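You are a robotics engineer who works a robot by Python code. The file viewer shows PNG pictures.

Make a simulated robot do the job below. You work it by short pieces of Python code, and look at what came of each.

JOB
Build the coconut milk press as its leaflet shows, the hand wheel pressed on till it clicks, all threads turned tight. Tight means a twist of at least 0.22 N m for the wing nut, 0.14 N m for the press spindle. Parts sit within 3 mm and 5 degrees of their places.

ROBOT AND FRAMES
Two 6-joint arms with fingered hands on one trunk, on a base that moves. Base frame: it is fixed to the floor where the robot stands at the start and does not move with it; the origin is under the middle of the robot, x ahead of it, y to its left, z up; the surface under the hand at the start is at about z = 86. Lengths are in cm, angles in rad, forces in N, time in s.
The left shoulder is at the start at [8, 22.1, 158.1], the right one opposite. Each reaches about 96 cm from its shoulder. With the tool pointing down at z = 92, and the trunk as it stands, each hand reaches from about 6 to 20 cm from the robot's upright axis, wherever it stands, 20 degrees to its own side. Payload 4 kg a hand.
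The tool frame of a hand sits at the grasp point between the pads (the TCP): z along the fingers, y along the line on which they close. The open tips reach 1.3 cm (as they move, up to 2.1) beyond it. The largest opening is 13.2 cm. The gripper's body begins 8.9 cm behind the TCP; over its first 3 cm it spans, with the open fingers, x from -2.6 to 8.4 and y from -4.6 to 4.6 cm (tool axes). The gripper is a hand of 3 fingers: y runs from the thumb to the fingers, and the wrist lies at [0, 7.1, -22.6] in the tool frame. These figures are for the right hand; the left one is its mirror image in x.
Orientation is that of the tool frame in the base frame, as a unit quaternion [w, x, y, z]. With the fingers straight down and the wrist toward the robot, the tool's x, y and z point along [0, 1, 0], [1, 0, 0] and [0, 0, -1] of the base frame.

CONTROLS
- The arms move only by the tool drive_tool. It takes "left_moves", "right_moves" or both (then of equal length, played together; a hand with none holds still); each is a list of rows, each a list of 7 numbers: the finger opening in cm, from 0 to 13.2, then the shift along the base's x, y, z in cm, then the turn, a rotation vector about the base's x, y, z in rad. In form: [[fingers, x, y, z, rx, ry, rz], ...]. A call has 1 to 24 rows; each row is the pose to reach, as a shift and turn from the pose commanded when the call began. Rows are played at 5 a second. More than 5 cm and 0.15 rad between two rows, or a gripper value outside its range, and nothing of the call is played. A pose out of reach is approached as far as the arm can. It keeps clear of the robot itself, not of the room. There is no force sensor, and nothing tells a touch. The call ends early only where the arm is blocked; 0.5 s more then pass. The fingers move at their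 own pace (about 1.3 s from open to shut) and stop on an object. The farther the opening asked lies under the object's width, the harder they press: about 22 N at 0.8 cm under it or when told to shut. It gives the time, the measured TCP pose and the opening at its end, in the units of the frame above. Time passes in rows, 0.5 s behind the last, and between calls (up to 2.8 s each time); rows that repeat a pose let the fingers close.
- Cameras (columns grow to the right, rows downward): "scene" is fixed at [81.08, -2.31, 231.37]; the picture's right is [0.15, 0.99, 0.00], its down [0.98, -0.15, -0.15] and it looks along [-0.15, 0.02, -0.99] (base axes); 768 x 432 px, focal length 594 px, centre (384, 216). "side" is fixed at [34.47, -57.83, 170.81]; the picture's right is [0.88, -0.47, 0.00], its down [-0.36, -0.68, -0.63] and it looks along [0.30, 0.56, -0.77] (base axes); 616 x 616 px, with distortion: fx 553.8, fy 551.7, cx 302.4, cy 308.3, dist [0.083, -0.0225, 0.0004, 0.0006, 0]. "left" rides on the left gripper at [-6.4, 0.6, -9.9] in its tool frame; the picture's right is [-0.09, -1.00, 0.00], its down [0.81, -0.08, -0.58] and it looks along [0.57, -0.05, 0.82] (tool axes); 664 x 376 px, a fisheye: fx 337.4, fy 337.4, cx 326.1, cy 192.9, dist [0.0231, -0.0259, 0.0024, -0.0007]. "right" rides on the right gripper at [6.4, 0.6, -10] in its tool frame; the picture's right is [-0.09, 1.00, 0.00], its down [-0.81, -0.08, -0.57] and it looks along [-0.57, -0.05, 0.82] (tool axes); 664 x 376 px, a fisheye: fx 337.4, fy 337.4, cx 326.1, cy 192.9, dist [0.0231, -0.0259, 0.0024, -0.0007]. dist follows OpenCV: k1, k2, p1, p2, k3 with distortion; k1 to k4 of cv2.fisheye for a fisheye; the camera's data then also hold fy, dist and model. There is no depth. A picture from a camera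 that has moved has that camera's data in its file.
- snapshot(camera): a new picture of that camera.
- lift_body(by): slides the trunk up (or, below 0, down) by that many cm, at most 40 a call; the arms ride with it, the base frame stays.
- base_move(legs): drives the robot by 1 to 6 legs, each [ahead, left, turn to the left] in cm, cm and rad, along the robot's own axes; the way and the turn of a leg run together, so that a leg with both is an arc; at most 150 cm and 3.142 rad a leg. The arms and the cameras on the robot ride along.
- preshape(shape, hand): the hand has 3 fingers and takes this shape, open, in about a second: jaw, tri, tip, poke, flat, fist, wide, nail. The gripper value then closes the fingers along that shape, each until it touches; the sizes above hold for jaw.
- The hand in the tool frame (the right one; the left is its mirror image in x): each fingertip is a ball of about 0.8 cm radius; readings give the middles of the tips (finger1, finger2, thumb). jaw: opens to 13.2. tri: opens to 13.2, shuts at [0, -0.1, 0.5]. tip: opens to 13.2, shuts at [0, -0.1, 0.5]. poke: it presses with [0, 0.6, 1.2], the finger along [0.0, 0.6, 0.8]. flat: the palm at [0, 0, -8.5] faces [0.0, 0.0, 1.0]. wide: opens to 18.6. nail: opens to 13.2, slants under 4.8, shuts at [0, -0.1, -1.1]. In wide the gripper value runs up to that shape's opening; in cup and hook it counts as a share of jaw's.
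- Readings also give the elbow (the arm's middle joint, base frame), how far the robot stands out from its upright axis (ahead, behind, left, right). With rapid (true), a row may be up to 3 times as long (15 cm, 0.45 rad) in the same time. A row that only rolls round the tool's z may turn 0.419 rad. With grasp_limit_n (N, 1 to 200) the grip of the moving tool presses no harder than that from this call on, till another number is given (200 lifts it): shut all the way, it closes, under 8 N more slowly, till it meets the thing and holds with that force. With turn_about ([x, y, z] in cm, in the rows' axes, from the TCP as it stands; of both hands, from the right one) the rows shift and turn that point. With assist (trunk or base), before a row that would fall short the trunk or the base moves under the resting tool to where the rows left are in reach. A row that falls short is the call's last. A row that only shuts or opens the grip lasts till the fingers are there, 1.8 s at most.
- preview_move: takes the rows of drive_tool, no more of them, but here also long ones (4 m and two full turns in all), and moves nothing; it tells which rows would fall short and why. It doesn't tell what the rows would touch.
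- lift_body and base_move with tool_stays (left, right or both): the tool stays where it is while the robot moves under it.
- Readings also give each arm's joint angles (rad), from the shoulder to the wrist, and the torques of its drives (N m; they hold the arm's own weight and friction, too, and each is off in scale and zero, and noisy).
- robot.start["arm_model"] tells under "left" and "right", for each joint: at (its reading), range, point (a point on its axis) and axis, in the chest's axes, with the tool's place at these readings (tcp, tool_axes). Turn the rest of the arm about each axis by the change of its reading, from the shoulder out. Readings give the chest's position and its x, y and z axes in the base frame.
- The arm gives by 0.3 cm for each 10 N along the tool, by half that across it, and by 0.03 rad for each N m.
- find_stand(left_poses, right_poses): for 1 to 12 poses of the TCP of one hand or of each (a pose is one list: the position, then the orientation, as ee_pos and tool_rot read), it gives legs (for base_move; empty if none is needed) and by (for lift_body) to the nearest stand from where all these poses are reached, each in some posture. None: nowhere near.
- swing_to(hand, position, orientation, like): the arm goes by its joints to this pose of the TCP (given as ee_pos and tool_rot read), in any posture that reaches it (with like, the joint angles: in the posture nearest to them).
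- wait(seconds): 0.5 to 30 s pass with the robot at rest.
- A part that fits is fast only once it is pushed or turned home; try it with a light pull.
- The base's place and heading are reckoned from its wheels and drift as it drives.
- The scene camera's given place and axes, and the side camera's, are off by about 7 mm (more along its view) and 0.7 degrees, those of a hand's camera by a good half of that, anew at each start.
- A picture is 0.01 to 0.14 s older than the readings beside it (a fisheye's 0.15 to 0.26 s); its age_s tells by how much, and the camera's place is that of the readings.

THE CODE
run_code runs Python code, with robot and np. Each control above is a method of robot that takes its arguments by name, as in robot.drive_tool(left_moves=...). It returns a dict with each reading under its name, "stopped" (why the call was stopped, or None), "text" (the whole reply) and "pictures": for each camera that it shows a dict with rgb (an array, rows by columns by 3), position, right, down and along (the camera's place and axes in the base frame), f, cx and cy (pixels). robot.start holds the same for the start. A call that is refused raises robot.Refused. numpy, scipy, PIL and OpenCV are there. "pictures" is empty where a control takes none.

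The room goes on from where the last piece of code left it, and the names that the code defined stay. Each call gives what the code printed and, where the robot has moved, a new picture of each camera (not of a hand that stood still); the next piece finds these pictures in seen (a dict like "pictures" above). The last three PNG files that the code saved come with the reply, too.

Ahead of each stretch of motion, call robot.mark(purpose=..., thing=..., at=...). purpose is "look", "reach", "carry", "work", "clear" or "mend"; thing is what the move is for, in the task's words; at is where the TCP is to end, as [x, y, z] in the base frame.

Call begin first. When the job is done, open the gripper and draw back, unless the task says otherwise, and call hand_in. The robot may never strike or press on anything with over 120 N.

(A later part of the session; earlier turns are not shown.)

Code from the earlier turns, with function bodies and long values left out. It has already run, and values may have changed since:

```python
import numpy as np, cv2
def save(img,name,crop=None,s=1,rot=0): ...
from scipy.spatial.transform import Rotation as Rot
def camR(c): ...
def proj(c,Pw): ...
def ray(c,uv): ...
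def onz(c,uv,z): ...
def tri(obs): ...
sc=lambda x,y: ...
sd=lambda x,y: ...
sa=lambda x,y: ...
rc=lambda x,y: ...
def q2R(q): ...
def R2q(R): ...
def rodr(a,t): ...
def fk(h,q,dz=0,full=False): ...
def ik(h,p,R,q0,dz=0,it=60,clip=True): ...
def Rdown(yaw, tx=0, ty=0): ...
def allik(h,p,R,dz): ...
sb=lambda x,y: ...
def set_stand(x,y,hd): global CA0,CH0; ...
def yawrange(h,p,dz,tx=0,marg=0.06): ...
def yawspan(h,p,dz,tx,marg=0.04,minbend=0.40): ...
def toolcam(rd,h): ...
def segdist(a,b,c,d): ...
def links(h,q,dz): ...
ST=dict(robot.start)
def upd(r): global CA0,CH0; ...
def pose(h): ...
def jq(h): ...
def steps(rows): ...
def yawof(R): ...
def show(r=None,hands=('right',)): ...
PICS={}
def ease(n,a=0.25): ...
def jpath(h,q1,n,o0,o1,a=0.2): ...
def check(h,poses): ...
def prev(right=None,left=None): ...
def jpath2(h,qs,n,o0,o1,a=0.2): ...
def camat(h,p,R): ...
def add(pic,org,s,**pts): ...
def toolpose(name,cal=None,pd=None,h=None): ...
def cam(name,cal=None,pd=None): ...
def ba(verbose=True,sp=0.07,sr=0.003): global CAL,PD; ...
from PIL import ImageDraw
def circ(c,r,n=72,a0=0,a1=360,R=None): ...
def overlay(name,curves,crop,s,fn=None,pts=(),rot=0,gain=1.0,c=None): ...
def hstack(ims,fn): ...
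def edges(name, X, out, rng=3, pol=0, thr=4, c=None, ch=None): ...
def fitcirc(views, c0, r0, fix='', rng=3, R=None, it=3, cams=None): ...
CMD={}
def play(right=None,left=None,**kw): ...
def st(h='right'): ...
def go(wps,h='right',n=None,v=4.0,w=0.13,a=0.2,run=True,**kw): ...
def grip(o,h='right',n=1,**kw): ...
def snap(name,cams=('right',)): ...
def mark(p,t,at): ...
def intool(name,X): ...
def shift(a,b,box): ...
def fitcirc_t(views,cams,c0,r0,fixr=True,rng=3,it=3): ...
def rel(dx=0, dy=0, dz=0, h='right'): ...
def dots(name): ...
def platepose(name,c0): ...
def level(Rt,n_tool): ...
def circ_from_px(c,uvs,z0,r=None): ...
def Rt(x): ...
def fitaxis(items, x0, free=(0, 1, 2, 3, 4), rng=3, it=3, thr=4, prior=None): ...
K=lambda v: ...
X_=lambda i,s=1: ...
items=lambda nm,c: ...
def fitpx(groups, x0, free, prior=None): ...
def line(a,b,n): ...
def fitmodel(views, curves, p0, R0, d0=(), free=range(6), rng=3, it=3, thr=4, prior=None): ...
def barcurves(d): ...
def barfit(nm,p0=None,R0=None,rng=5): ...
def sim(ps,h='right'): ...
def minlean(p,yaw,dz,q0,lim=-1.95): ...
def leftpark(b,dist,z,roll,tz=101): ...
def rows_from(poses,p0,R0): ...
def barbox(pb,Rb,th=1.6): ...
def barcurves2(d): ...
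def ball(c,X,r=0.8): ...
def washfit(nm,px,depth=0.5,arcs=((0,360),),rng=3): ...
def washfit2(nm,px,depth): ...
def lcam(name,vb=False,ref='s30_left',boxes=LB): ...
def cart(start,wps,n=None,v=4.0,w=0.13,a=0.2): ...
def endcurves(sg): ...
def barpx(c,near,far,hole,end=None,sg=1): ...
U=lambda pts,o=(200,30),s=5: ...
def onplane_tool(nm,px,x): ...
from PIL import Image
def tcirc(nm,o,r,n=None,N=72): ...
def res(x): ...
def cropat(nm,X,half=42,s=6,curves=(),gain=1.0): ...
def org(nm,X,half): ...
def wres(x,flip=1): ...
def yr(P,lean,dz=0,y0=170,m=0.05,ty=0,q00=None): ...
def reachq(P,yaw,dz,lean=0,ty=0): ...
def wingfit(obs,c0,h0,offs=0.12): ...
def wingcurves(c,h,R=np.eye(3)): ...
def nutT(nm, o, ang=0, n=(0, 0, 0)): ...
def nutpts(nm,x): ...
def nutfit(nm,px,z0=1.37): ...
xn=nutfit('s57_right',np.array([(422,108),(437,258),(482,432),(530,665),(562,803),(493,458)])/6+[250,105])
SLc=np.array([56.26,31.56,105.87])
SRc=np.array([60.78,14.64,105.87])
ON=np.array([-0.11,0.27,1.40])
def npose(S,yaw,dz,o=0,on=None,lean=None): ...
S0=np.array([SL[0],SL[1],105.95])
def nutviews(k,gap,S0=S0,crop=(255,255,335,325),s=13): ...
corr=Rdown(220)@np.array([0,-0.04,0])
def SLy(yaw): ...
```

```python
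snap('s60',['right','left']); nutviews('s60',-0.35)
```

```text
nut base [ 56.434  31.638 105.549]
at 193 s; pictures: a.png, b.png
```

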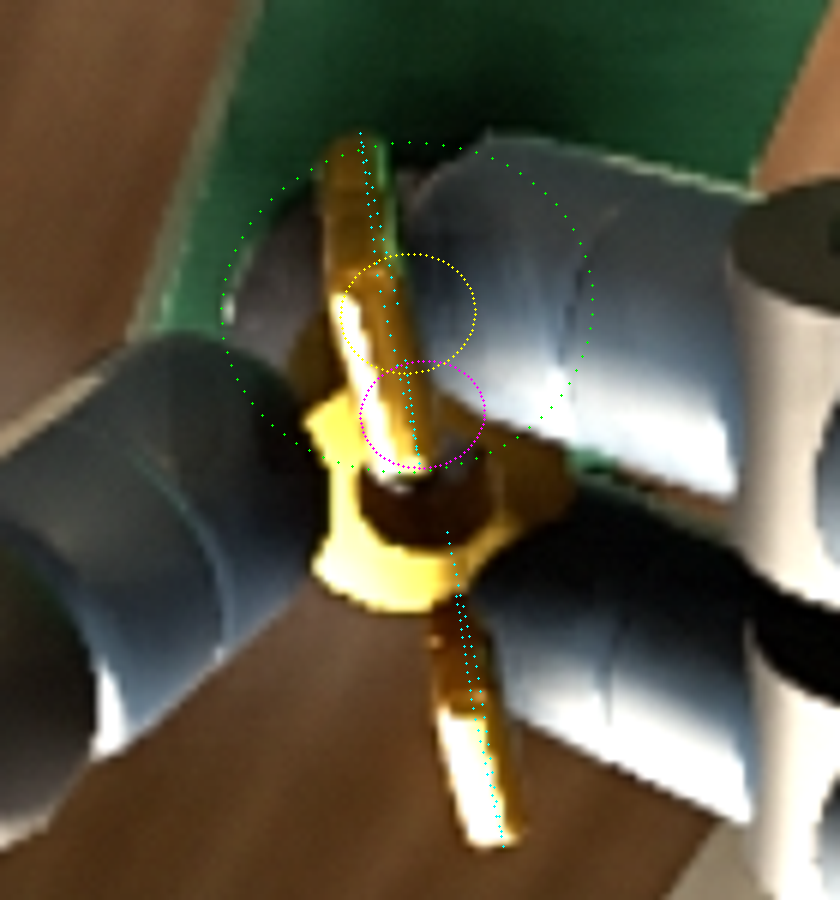

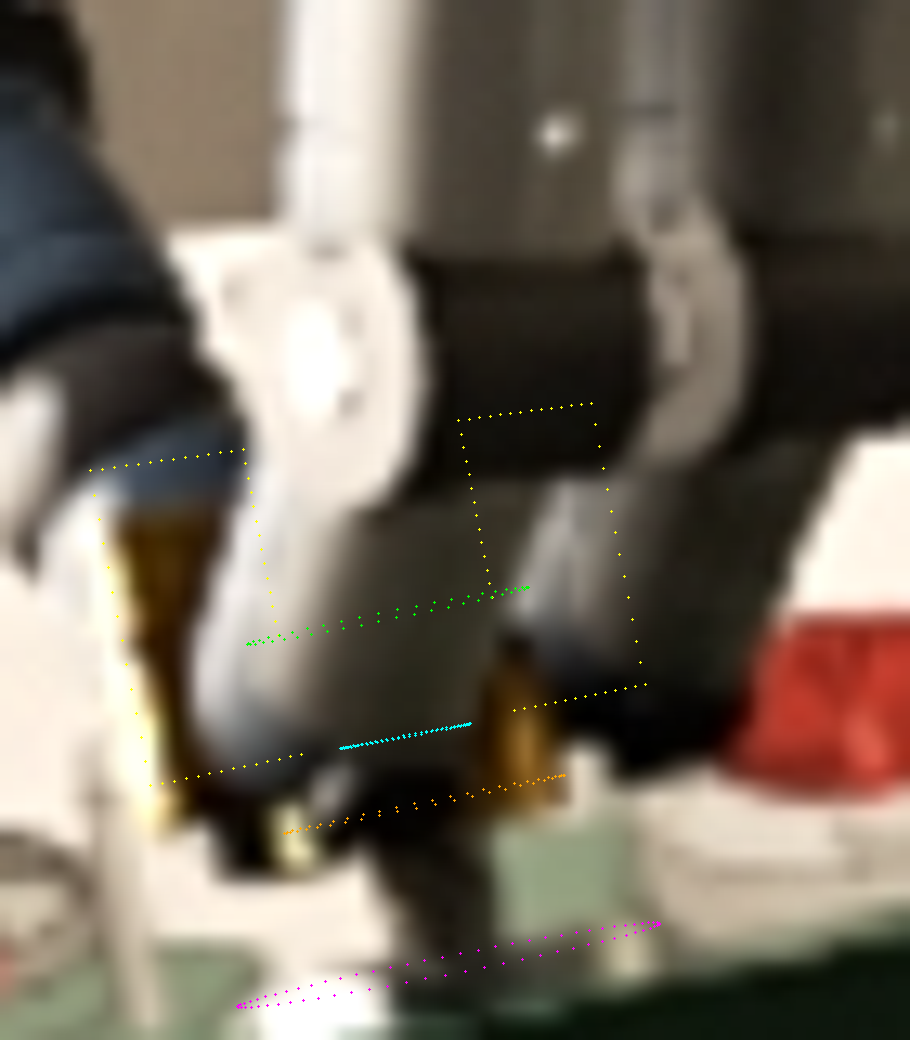

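```python
mark('work','wing nut',npose(SLy(220),220,-0.65)[0])
r=go([npose(SLy(220),220,-0.65)],n=2); print(ST['right_joint torques'],ST['right_fingertips'])
```

```text
t 193.9 right [ 56.85  31.78 106.58] yaw -140.5 err [ 0.11 -0.02  0.13] [-1.  9. -8.] open 0.53 q [-0.78  0.61  1.3  -0.17 -1.29 -2.86] chest 150.31
[0.68, 21.65, 0.17, 8.13, -0.75, 0.79, -0.25] [[1.2, 0.87, 0.54], [-1.27, 1.07, 0.59], [-0.05, -1.12, 0.38]]
at 194 s; pictures: scene, side
```

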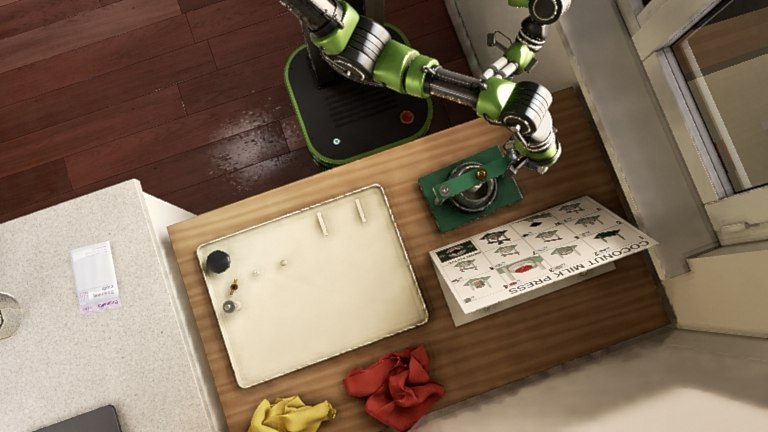

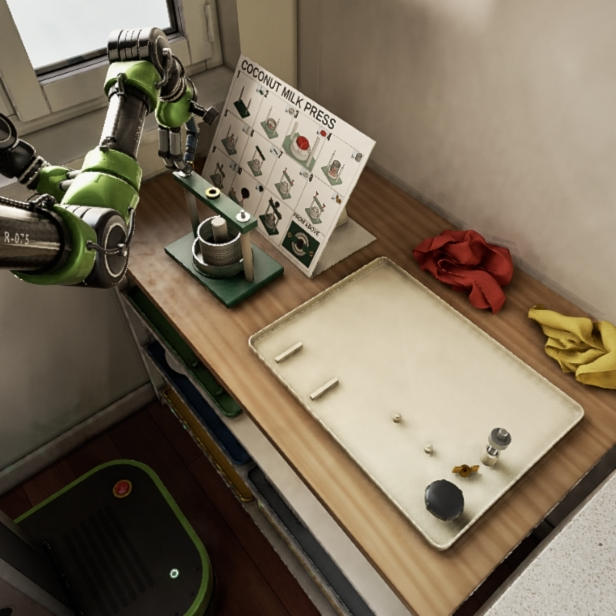

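```python
snap('s61',['right','left']); nutviews('s61',-0.8)
print(shift('s60_left','s61_left',(262,268,296,312)),shift('s59_left','s60_left',(262,268,290,312)))
```

```text
nut base [ 56.503  31.645 105.199]
[ 2.74 -0.62  0.96] None
at 194 s; pictures: a.png, b.png
```

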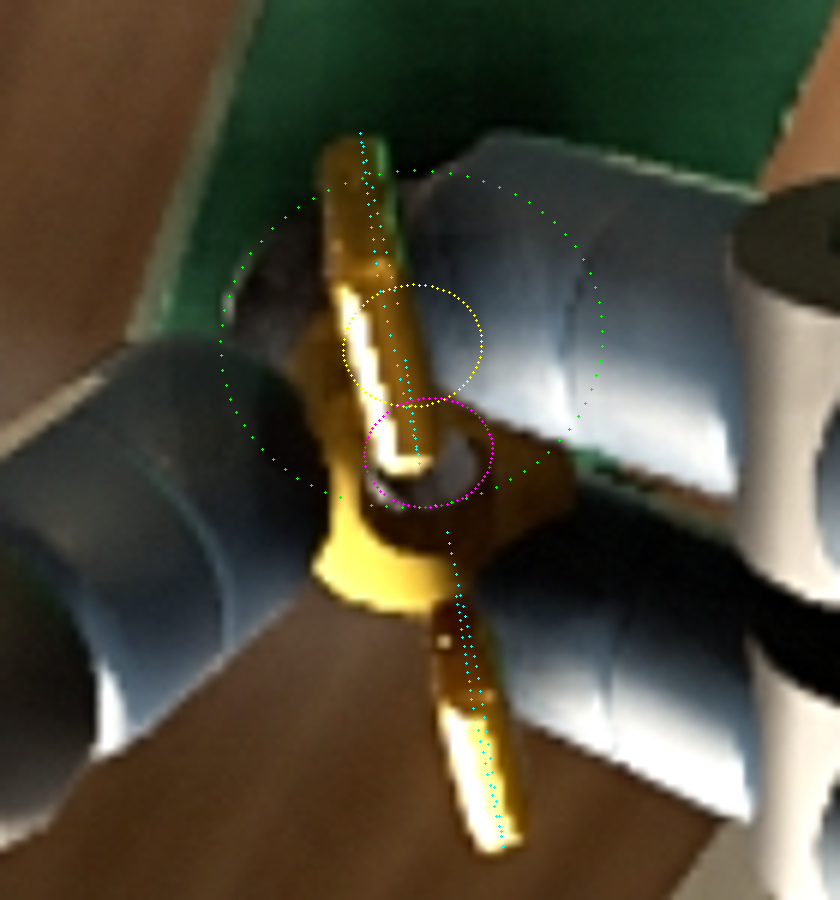

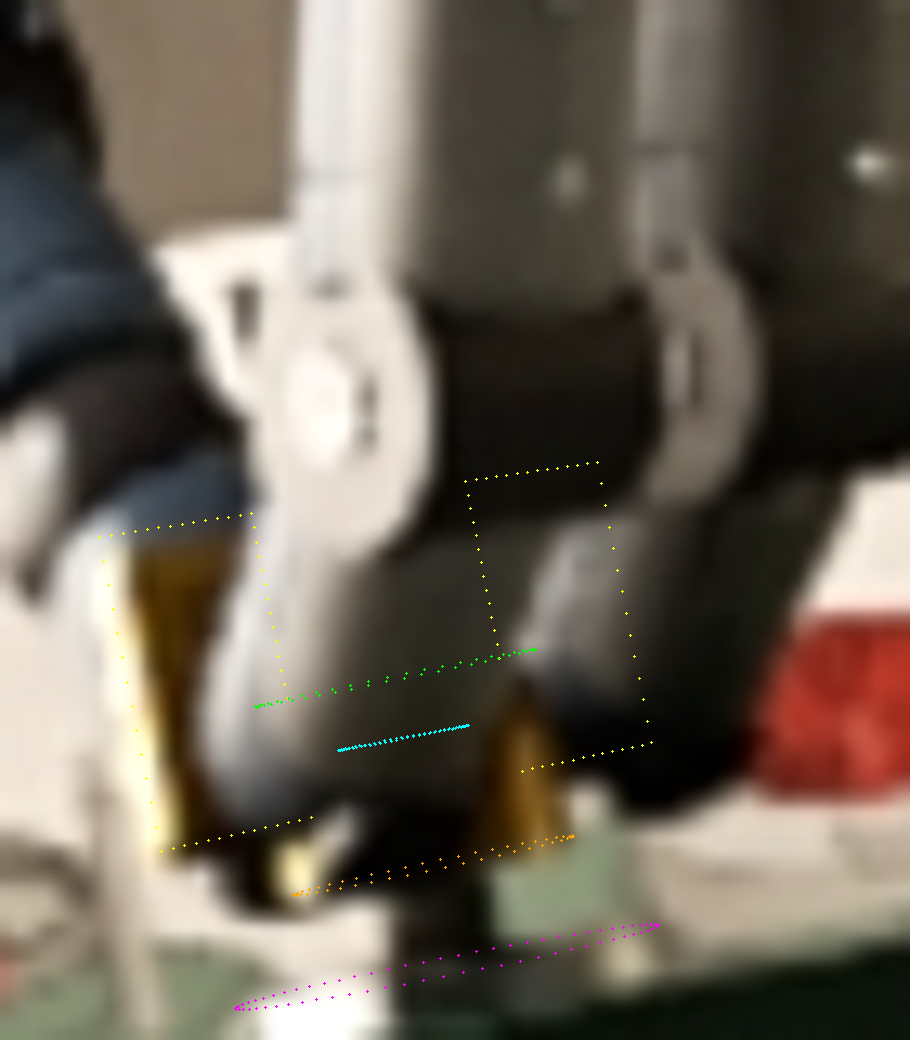

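```python
r=go([npose(SLy(220),220,-0.95)],n=2); print(ST['right_joint torques'],ST['right_fingertips'])
```

```text
t 194.6 right [ 56.85  31.78 106.53] yaw -140.5 err [ 0.11 -0.02  0.38] [ 2.  5. -8.] open 0.43 q [-0.78  0.61  1.3  -0.17 -1.29 -2.86] chest 150.39
[0.03, 18.49, -0.18, 5.79, -0.62, 0.73, -0.1] [[1.2, 0.87, 0.54], [-1.27, 1.07, 0.59], [-0.05, -1.12, 0.38]]
at 195 s; pictures: scene, side
```

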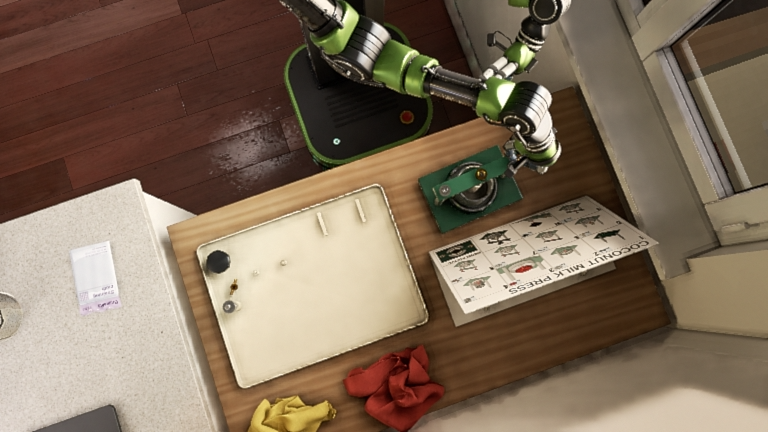

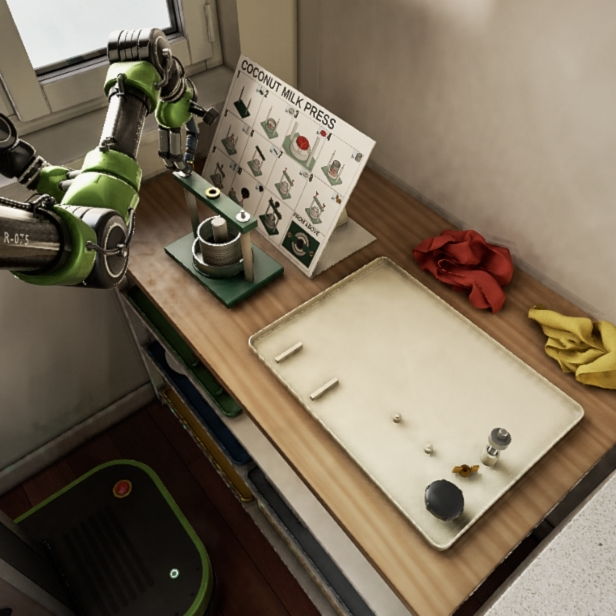

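```python
snap('s62',['right','left']); nutviews('s62',-1.0)
print(shift('s61_left','s62_left',(264,268,298,312)),shift('s61_right','s62_right',(230,20,300,75)),shift('s60_right','s61_right',(230,20,300,75)))
```

```text
nut base [ 56.508  31.649 105.148]
[ 0.16 -0.19  0.99] [0.52 0.05 0.96] [-1.56 -0.01  0.96]
at 195 s; pictures: a.png, b.png
```

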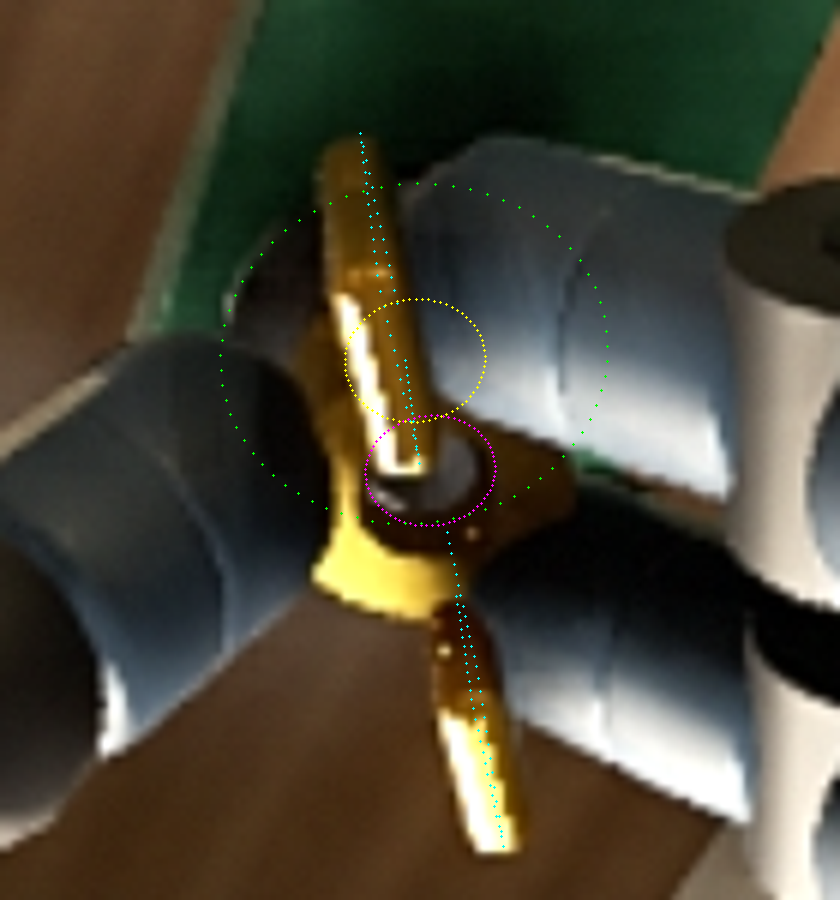

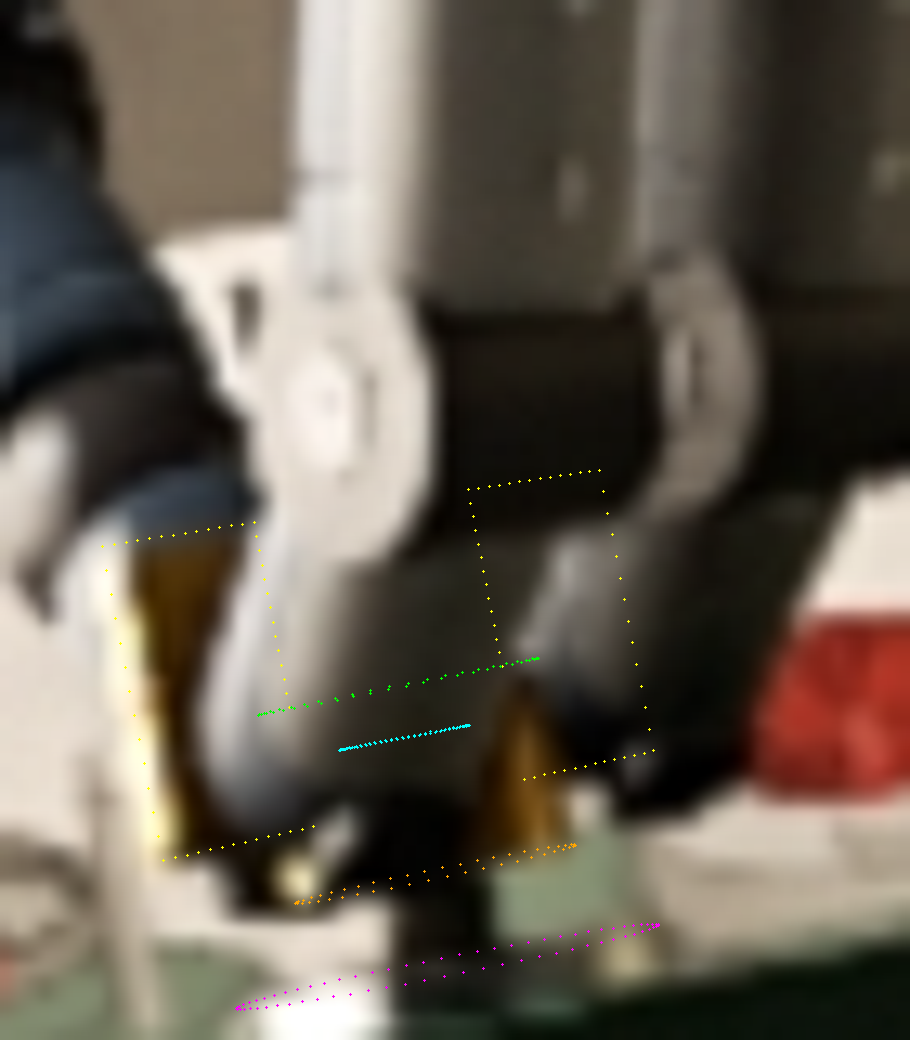

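```python
def ease(n,a=0.22):
    t=(np.arange(n)+0.5)/n; v=np.minimum(1,np.minimum(t,1-t)/a+0.15); return np.cumsum(v)/v.sum()
def stroke(Sf,y0,y1,z0,z1,o=0,n=None,step=8.2,**k):
    if n is None:
        n=2
        while np.abs(np.diff(np.r_[0,ease(n)])).max()*abs(y1-y0)>step: n+=1
    return [npose(Sf(y0+(y1-y0)*f),y0+(y1-y0)*f,z0+(z1-z0)*f,o,**k) for f in ease(n)]
ps=stroke(SLy,220,120,-0.95,-0.98); print(len(ps),sim(ps)[-1].round(2))
mark('work','wing nut',ps[-1][0])
r=play(right=ps); st(); print(r['stopped'],ST['right_joint torques'],ST['right_fingertips'])
```

```text
15 [-0.84  0.88  0.8  -0.6  -1.96 -1.22  0.  ]
t 198.3 right [ 56.53  31.27 106.5 ] yaw 120.2 err [0.19 0.06 0.38] [ 9. -5.  3.] open 0.49 q [-0.84  0.86  0.84 -0.61 -1.96 -1.22] chest 150.22
None [0.32, 19.15, 0.16, 6.15, -0.67, -1.05, -0.16] [[1.15, 0.87, 0.4], [-1.18, 1.23, 0.55], [-0.05, -1.12, 0.38]]
at 198 s; pictures: scene, right, side
```

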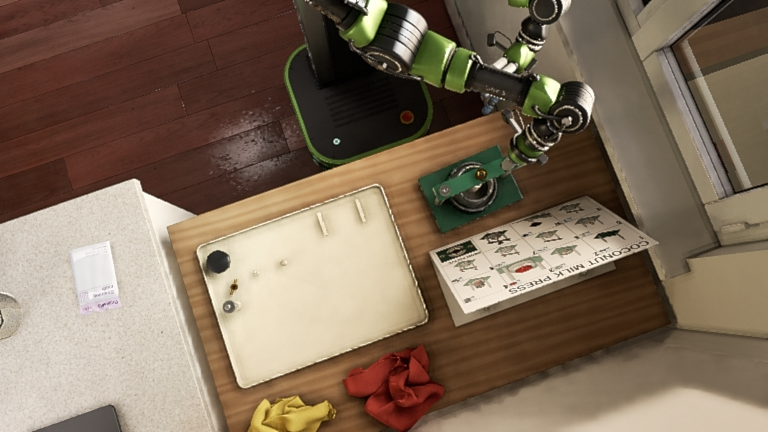

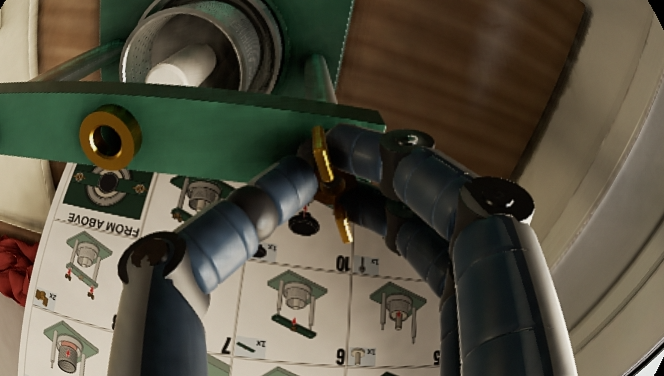

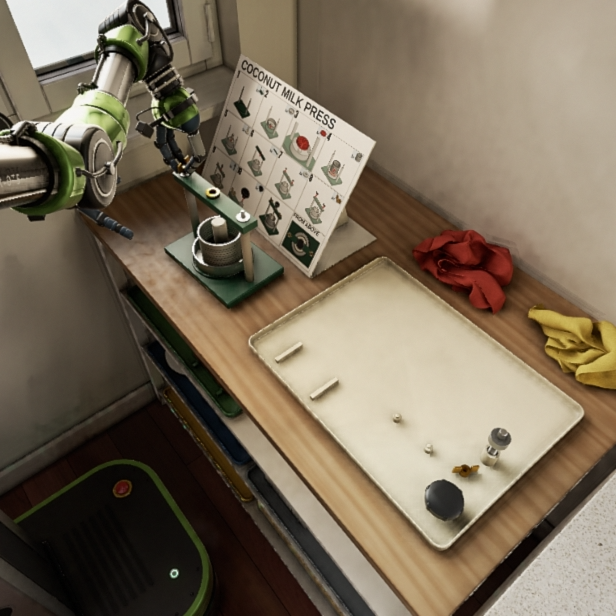

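```python
snap('s63',['right','left']); nutviews('s63',-0.85)
```

```text
nut base [ 56.46   31.634 105.119]
at 198 s; pictures: a.png, b.png
```

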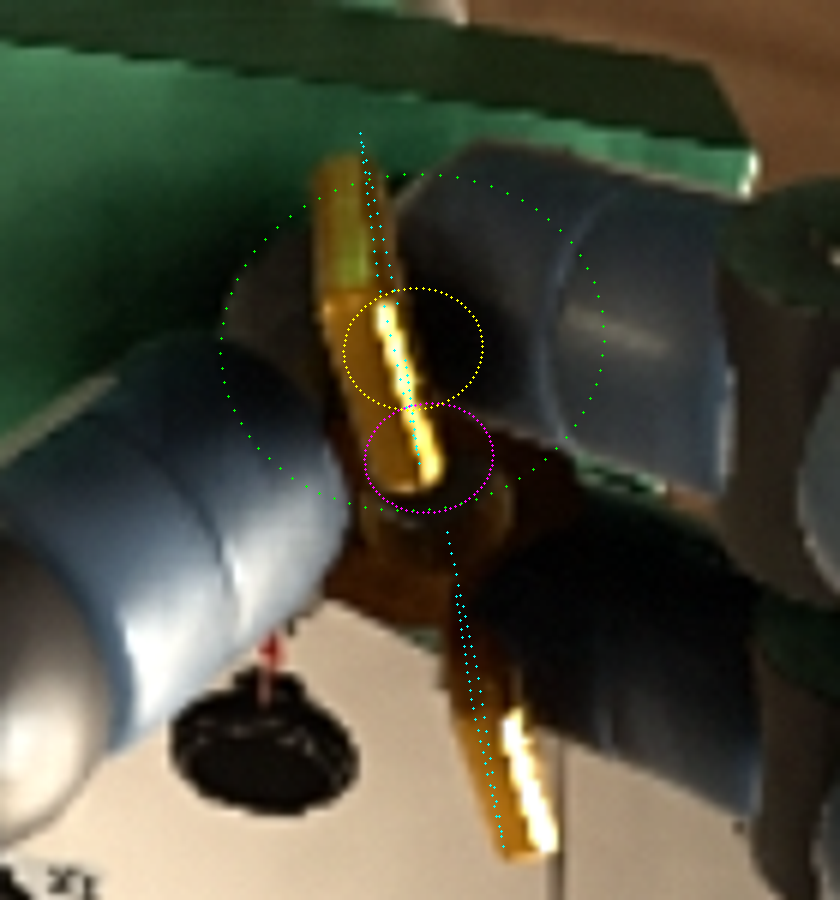

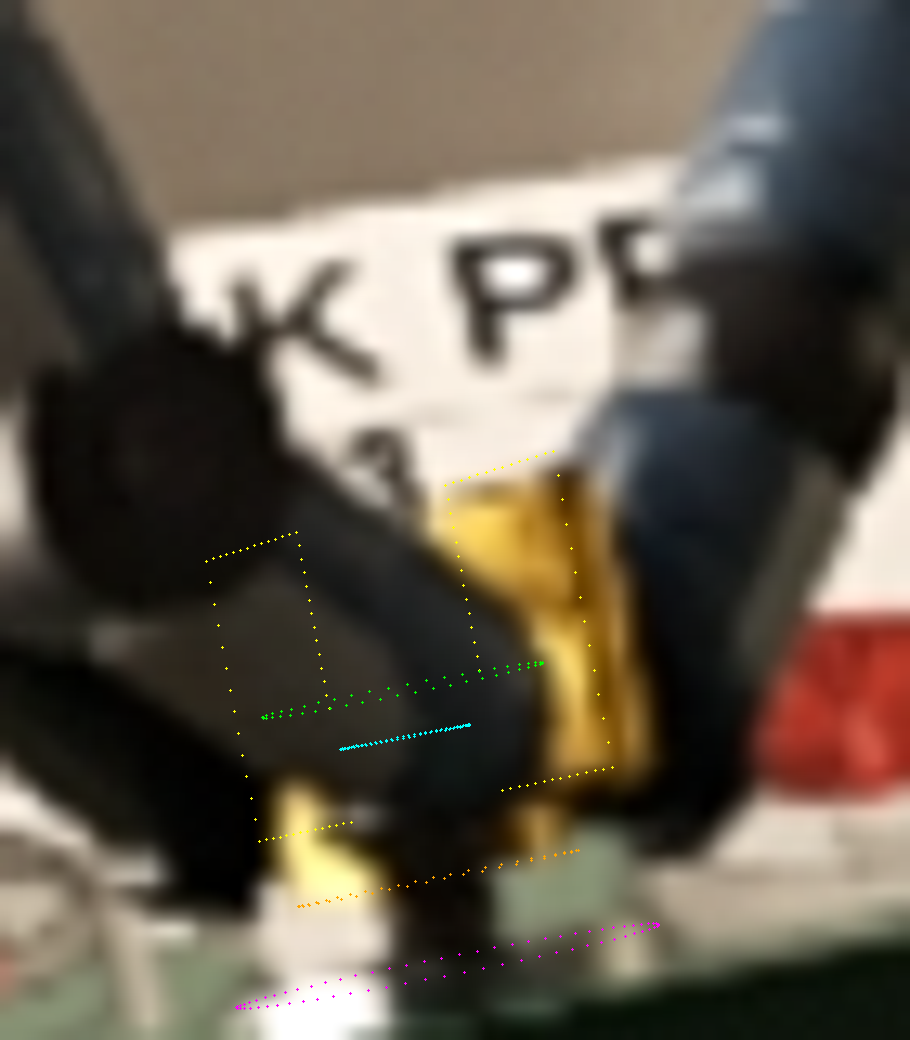

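```python
from scipy.ndimage import map_coordinates
def rectl(k,S,w=2.6,z0=-2.2,z1=2.6,s=100,gain=1.2):
    # upright view of the plane through the stud's axis, facing the left camera
    c=lcam(k+'_left'); d=S[:2]-c['position'][:2]; d/=np.linalg.norm(d); u=np.array([d[1],-d[0],0])
    xs=np.arange(-w,w,1/s); zs=np.arange(z1,z0,-1/s); X,Z=np.meshgrid(xs,zs)
    P=S+X.reshape(-1,1)*u+Z.reshape(-1,1)*np.array([0,0,1.]); uv=proj(c,P)
    im=PICS[k+'_left']['rgb'].astype(float)
    o=np.stack([map_coordinates(im[...,i],[uv[:,1]-0.5,uv[:,0]-0.5],order=3).reshape(X.shape) for i in range(3)],-1)
    I=Image.fromarray(np.clip(o*gain,0,255).astype(np.uint8)); dr=ImageDraw.Draw(I)
    for z in np.arange(-2,2.6,0.2):
        y=(z1-z)*s; dr.line([0,y,12 if abs(z-round(z))>0.01 else 30,y],fill='cyan'); dr.line([I.width-12,y,I.width,y],fill='cyan')
    for x in np.arange(-2,2.1,1): dr.line([(x+w)*s,0,(x+w)*s,15],fill='cyan')
    return I,o,xs,zs
hstack([rectl(k,S0)[0] for k in ['s59','s62','s63']],'a.png')
for k in ['s55','s61','s62','s63']:
    I,o,xs,zs=rectl(k,S0); m=(xs>0.45)&(xs<0.7); g=(o[:,m,1]-o[:,m,0]).mean(1); b=o[:,m,2].mean(1)
    print(k,[(round(z,2),int(v)) for z,v in zip(zs[300:420:5],b[300:420:5])])
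```

```text
s55 [(np.float64(-0.4), 125), (np.float64(-0.45), 120), (np.float64(-0.5), 120), (np.float64(-0.55), 118), (np.float64(-0.6), 114), (np.float64(-0.65), 111), (np.float64(-0.7), 112), (np.float64(-0.75), 114), (np.float64(-0.8), 114), (np.float64(-0.85), 114), (np.float64(-0.9), 114), (np.float64(-0.95), 114), (np.float64(-1.0), 113), (np.float64(-1.05), 114), (np.float64(-1.1), 115), (np.float64(-1.15), 117), (np.float64(-1.2), 111), (np.float64(-1.25), 93), (np.float64(-1.3), 74), (np.float64(-1.35), 61), (np.float64(-1.4), 53), (np.float64(-1.45), 52), (np.float64(-1.5), 54), (np.float64(-1.55), 58)]
s61 [(np.float64(-0.4), 13), (np.float64(-0.45), 14), (np.float64(-0.5), 14), (np.float64(-0.55), 13), (np.float64(-0.6), 14), (np.float64(-0.65), 18), (np.float64(-0.7), 26), (np.float64(-0.75), 40), (np.float64(-0.8), 63), (np.float64(-0.85), 89), (np.float64(-0.9), 107), (np.float64(-0.95), 113), (np.float64(-1.0), 113), (np.float64(-1.05), 114), (np.float64(-1.1), 113), (np.float64(-1.15), 113), (np.float64(-1.2), 112), (np.float64(-1.25), 97), (np.float64(-1.3), 70), (np.float64(-1.35), 50), (np.float64(-1.4), 45), (np.float64(-1.45), 47), (np.float64(-1.5), 47), (np.float64(-1.55), 46)]
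s62 [(np.float64(-0.4), 10), (np.float64(-0.45), 11), (np.float64(-0.5), 11), (np.float64(-0.55), 11), (np.float64(-0.6), 11), (np.float64(-0.65), 14), (np.float64(-0.7), 22), (np.float64(-0.75), 37), (np.float64(-0.8), 60), (np.float64(-0.85), 84), (np.float64(-0.9), 102), (np.float64(-0.95), 108), (np.float64(-1.0), 107), (np.float64(-1.05), 108), (np.float64(-1.1), 108), (np.float64(-1.15), 108), (np.float64(-1.2), 107), (np.float64(-1.25), 94), (np.float64(-1.3), 70), (np.float64(-1.35), 51), (np.float64(-1.4), 43), (np.float64(-1.45), 42), (np.float64(-1.5), 41), (np.float64(-1.55), 42)]
s63 [(np.float64(-0.4), 7), (np.float64(-0.45), 6), (np.float64(-0.5), 14), (np.float64(-0.55), 27), (np.float64(-0.6), 31), (np.float64(-0.65), 28), (np.float64(-0.7), 29), (np.float64(-0.75), 36), (np.float64(-0.8), 55), (np.float64(-0.85), 80), (np.float64(-0.9), 99), (np.float64(-0.95), 107), (np.float64(-1.0), 108), (np.float64(-1.05), 108), (np.float64(-1.1), 107), (np.float64(-1.15), 104), (np.float64(-1.2), 97), (np.float64(-1.25), 84), (np.float64(-1.3), 67), (np.float64(-1.35), 53), (np.float64(-1.4), 45), (np.float64(-1.45), 43), (np.float64(-1.5), 43), (np.float64(-1.55), 43)]
at 198 s; pictures: a.png
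```

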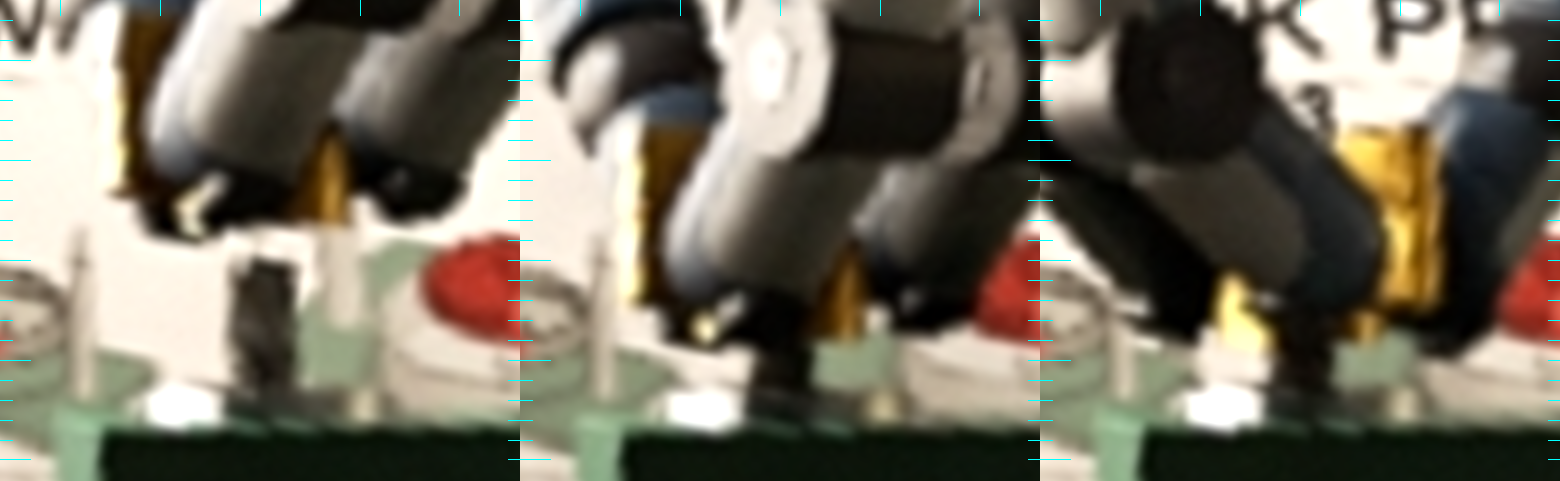

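```python
r=go([npose(SLy(120),120,-0.38)],n=2); print(ST['right_joint torques'],ST['right_fingertips'])
```

```text
t 199.1 right [ 56.51  31.39 106.61] yaw 120.0 err [ 0.17  0.18 -0.11] [ 6. -2.  0.] open 0.5 q [-0.84  0.86  0.84 -0.61 -1.97 -1.23] chest 150.3
[0.58, 24.68, 0.08, 8.86, -1.19, -1.2, -0.28] [[1.26, 0.93, 0.47], [-1.18, 1.23, 0.55], [-0.05, -1.12, 0.38]]
at 199 s; pictures: scene, side
```

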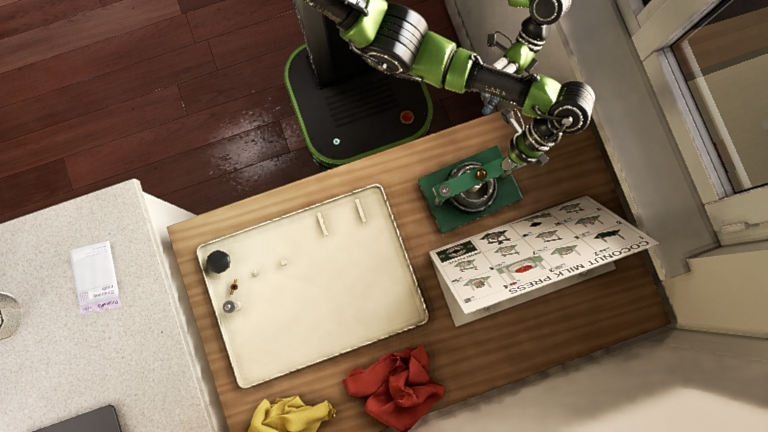

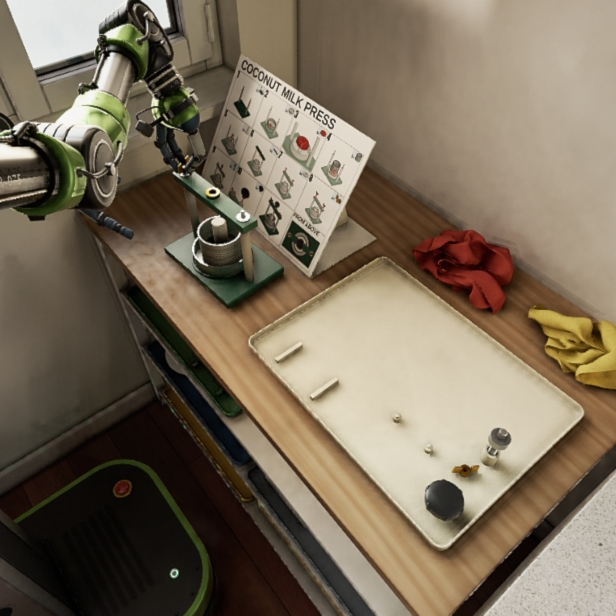

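```python
snap('s64',['right','left'])
hstack([rectl(k,S0)[0] for k in ['s63','s64']],'a.png')
def under(k,S=S0,x0=0.45,x1=0.7,ch=2,za=-0.3,zb=-1.25):
    I,o,xs,zs=rectl(k,S); m=(xs>x0)&(xs<x1); b=o[:,m,ch].mean(1); sel=(zs<za)&(zs>zb); gr=np.gradient(b)[sel]; z=zs[sel]; i=gr.argmax(); w=np.clip(gr-0.4*gr[i],0,None)*(abs(z-z[i])<0.15)
    return round(float((w*z).sum()/w.sum()),3)
print([under(k) for k in ['s60','s61','s62','s63','s64']])
```

```text
[-0.572, -0.81, -0.806, -0.825, -0.815]
at 199 s; pictures: a.png
```

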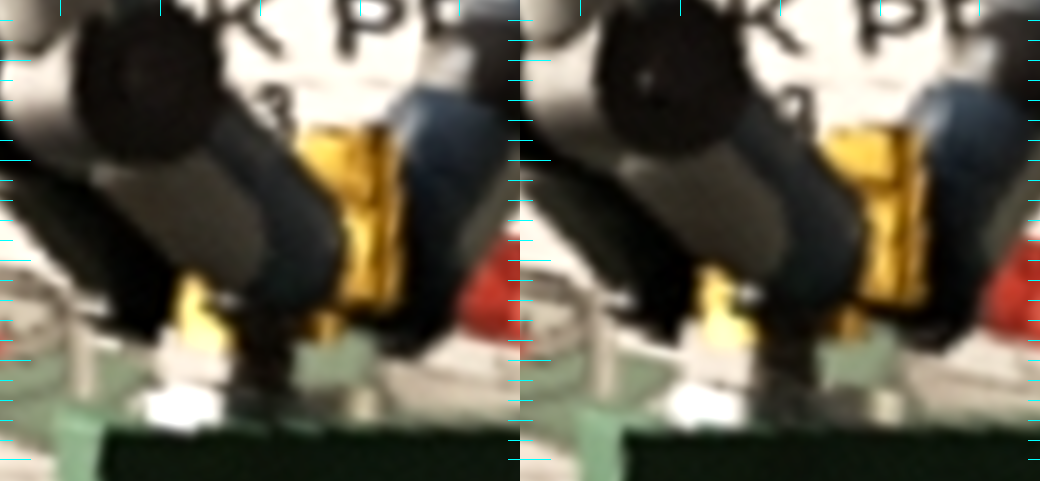

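```python
def thumbpose(S,yaw,o,rho,ang,z):
    R=Rdown(yaw); th=np.array([0,-(o/2+0.87),0.38]); P=np.array([S[0]+rho*np.cos(np.radians(ang)),S[1]+rho*np.sin(np.radians(ang)),z])
    return (P-R@th,R,o)
def circling(S,yaw,o,a0,a1,z0,z1,rho=1.98,per=14,rho_end=None):
    n=int(np.ceil(abs(a1-a0)/360*per)); out=[]
    for i in range(1,n+1):
        f=i/n; rr=rho if (i<n or rho_end is None) else rho_end
        out.append(thumbpose(S,yaw,o,rr,a0+(a1-a0)*f,z0+(z1-z0)*f))
    return out
YC=146; OC=7.0; ZB=106.47
p0,R0=CMD['right'][0].copy(),CMD['right'][1].copy()
entry=[(p0+[0,0,-0.1],R0,4.0),(p0+[0,0,0.0],R0,OC),thumbpose(SLc,127,OC,4.0,-54,ZB),thumbpose(SLc,135,OC,3.3,-52,ZB),thumbpose(SLc,142,OC,2.5,-58,ZB),thumbpose(SLc,YC,OC,2.05,-78,ZB)]
ps=entry+circling(SLc,YC,OC,-78,-468,ZB,ZB-0.12,rho_end=1.9)
q=sim(ps); print(len(ps),q.min(0).round(2),q.max(0).round(2)); print(steps(rows_from(ps,p0,R0)))
print(np.array([x[0] for x in ps]).round(1)[:8],p0)
c=cam('s48_scene'); print(onz(c,(577,88),86),onz(c,(668,325),86))
```

```text
22 [-0.97  0.72  0.81 -0.72 -1.98 -1.63  0.  ] [-0.84  0.88  1.1  -0.61 -1.76 -1.23  0.01]
(np.float64(1.09), np.float64(0.14))
[[ 56.3  31.2 106.6]
 [ 56.3  31.2 106.7]
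 [ 56.   31.8 106.8]
 [ 55.2  32.  106.8]
 [ 54.1  32.1 106.8]
 [ 53.1  32.  106.8]
 [ 52.2  32.1 106.8]
 [ 51.5  32.4 106.8]] [ 56.336  31.208 106.724]
[36.624 54.942 86.   ] [98.762 65.227 86.   ]
at 199 s; pictures: none, as the robot has not moved
```

```python
mark('work','wing nut',ps[-1][0])
r=play(right=ps); st(); print(r['stopped'],ST['right_joint torques'],ST['right_fingertips'])
```

```text
t 205.6 right [ 52.11  31.93 106.94] yaw 145.8 err [ 0.06 -0.27  0.21] [ 4.  5. -4.] open 7.1 q [-0.94  0.73  1.09 -0.72 -1.86 -1.61] chest 150.21
None [-2.17, 23.94, 0.39, 8.27, -0.02, -0.2, 0.0] [[1.21, 4.29, 0.46], [-1.22, 4.33, 0.48], [0.03, -4.51, 0.34]]
at 206 s; pictures: scene, right, side
```

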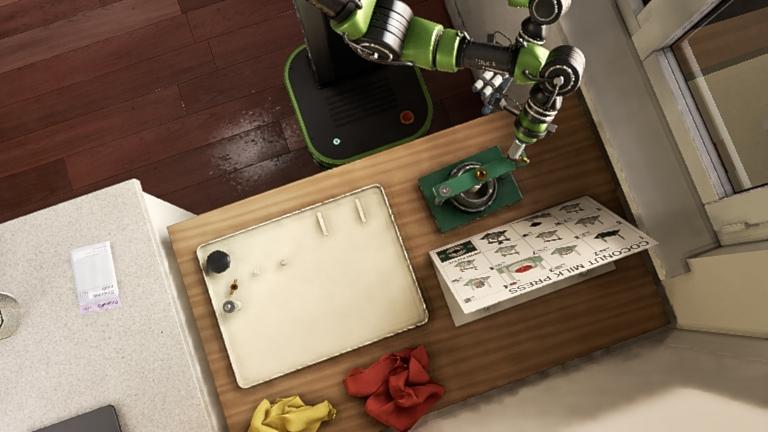

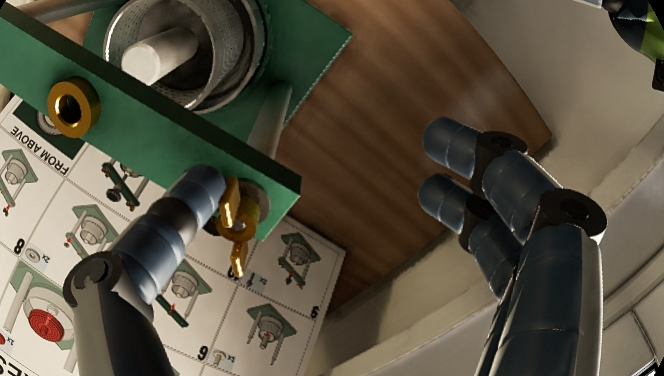

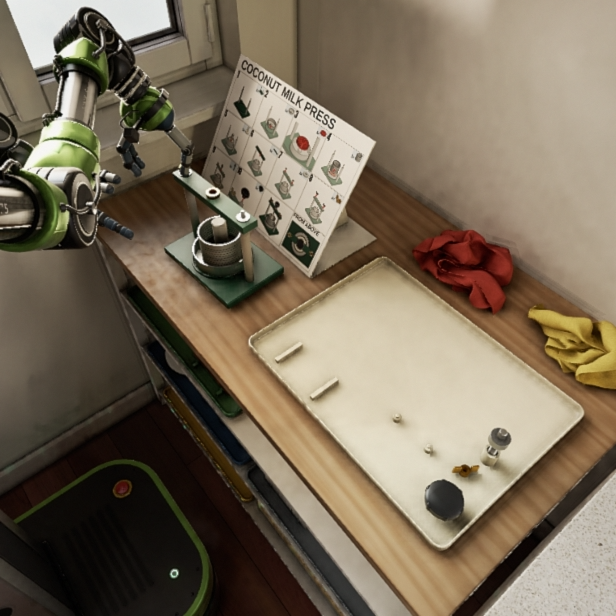

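```python
snap('s65',['right','left'])
hstack([rectl(k,S0)[0] for k in ['s64','s65']],'a.png')
print([under(k) for k in ['s64','s65']])
Image.fromarray(PICS['s65_right']['rgb']).crop((100,80,360,300)).resize((1040,880),Image.BICUBIC).save('b.png')
```

```text
[-0.815, -0.945]
at 206 s; pictures: a.png, b.png
```

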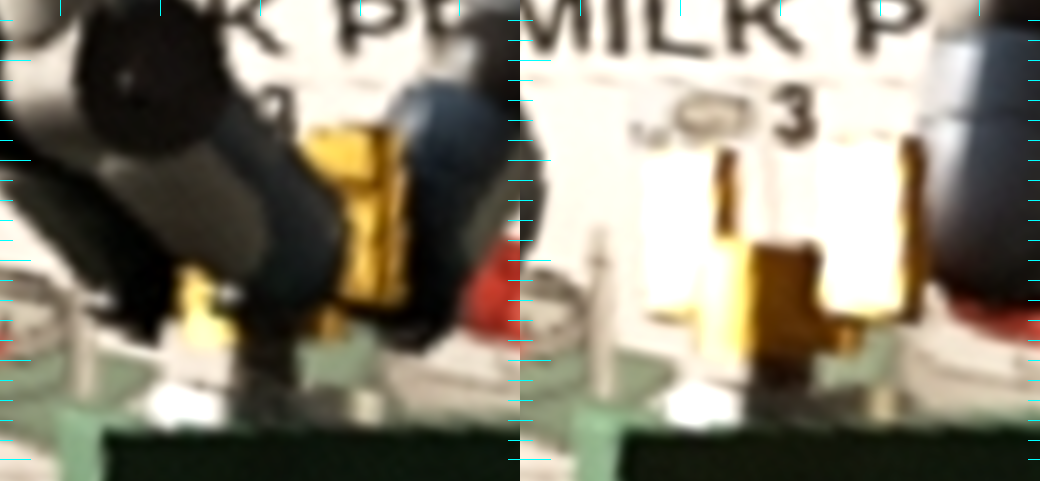

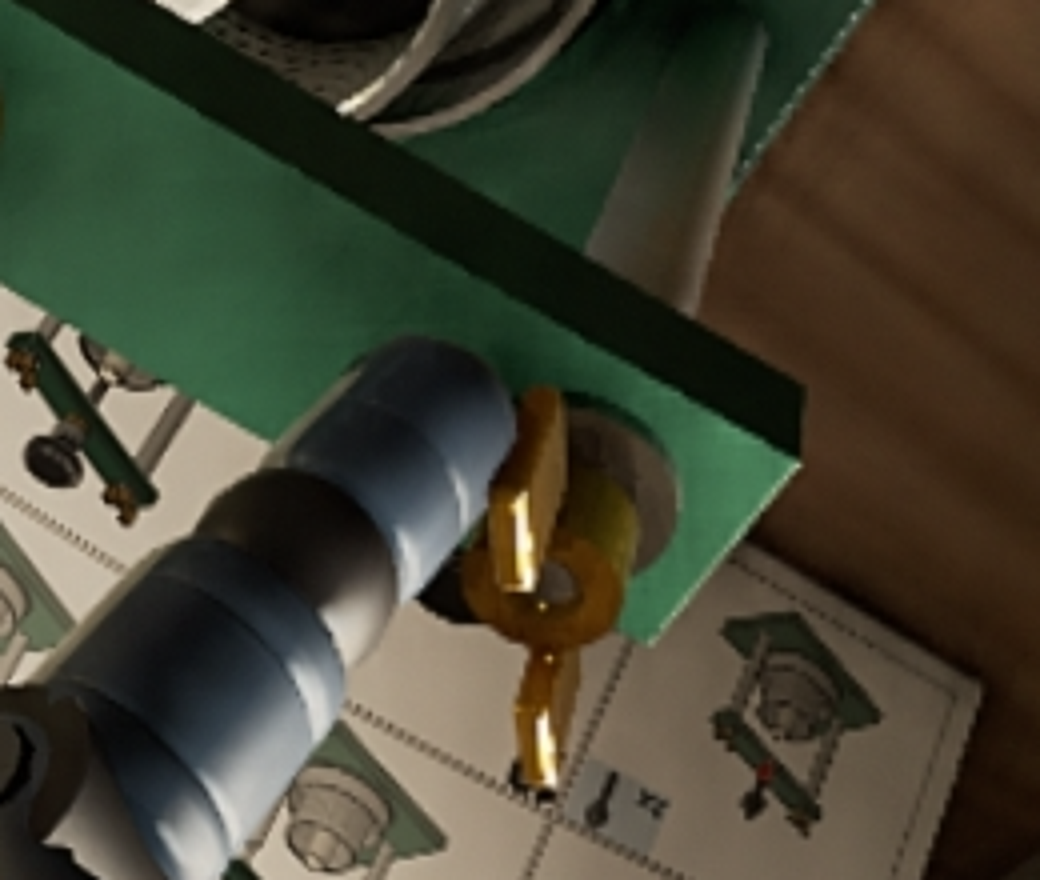

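```python
def thumbpose(S,yaw,o,rho,ang,z):
    R=Rdown(yaw); th=np.array([0,-(o/2+0.97),0.36]); P=np.array([S[0]+rho*np.cos(np.radians(ang)),S[1]+rho*np.sin(np.radians(ang)),z])
    return (P-R@th,R,o)
ps=[thumbpose(SLc,YC,OC,1.85,-120,ZB-0.12)]+circling(SLc,YC,OC,-120,-120-708,ZB-0.12,ZB-0.37,rho=1.9,per=12,rho_end=1.8)
print(len(ps))
ps=ps[:1]+circling(SLc,YC,OC,-120,-120-708,ZB-0.12,ZB-0.37,rho=1.92,per=11.6,rho_end=1.8); print(len(ps))
mark('work','wing nut',ps[-1][0])
r=play(right=ps); st(); print(r['stopped'],ST['right_joint torques'],ST['right_fingertips'])
```

```text
25
24
t 211.4 right [ 52.1   32.22 106.47] yaw 145.8 err [ 0.1  -0.13  0.01] [ 4.  2. -4.] open 7.2 q [-0.94  0.73  1.08 -0.72 -1.85 -1.61] chest 150.22
None [-2.76, 22.55, 0.44, 7.99, -0.01, -0.38, 0.1] [[1.21, 4.29, 0.46], [-1.22, 4.33, 0.48], [-0.01, -4.58, 0.35]]
at 212 s; pictures: scene, right, side
```

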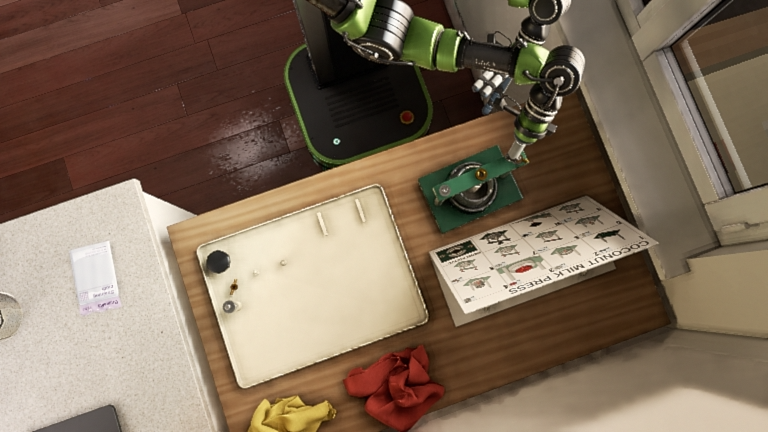

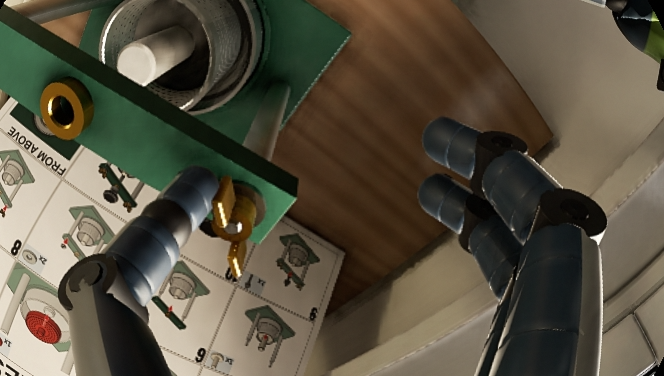

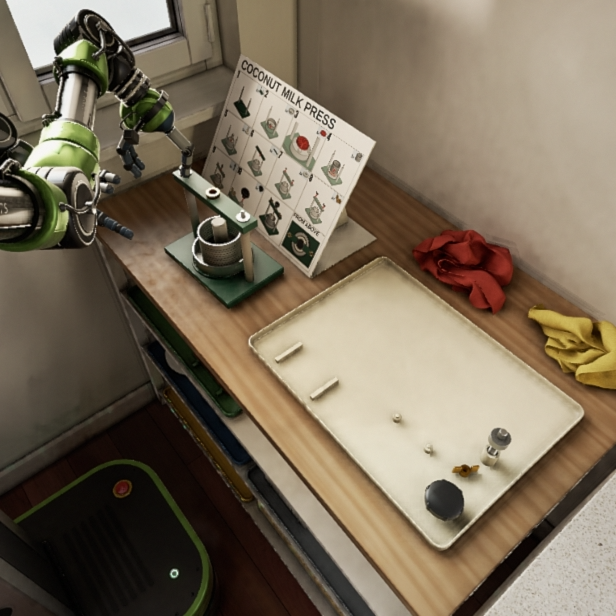

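```python
snap('s66',['right','left'])
hstack([rectl(k,S0,gain=1.0)[0] for k in ['s55','s65','s66']],'a.png')
print([under(k) for k in ['s65','s66']])
def hubtop(k,S=S0,x0=-0.2,x1=0.2,za=0.5,zb=-0.6):
    I,o,xs,zs=rectl(k,S); m=(xs>x0)&(xs<x1); b=o[:,m,2].mean(1); sel=(zs<za)&(zs>zb); gr=-np.gradient(b)[sel]; z=zs[sel]; i=gr.argmax(); w=np.clip(gr-0.4*gr[i],0,None)*(abs(z-z[i])<0.15)
    return round(float((w*z).sum()/w.sum()),3)
print([hubtop(k) for k in ['s55','s65','s66']])
Image.fromarray(PICS['s66_right']['rgb']).crop((100,80,360,300)).resize((1040,880),Image.BICUBIC).save('b.png')
```

```text
[-0.945, -1.173]
[-0.037, 0.153, -0.008]
at 212 s; pictures: a.png, b.png
```

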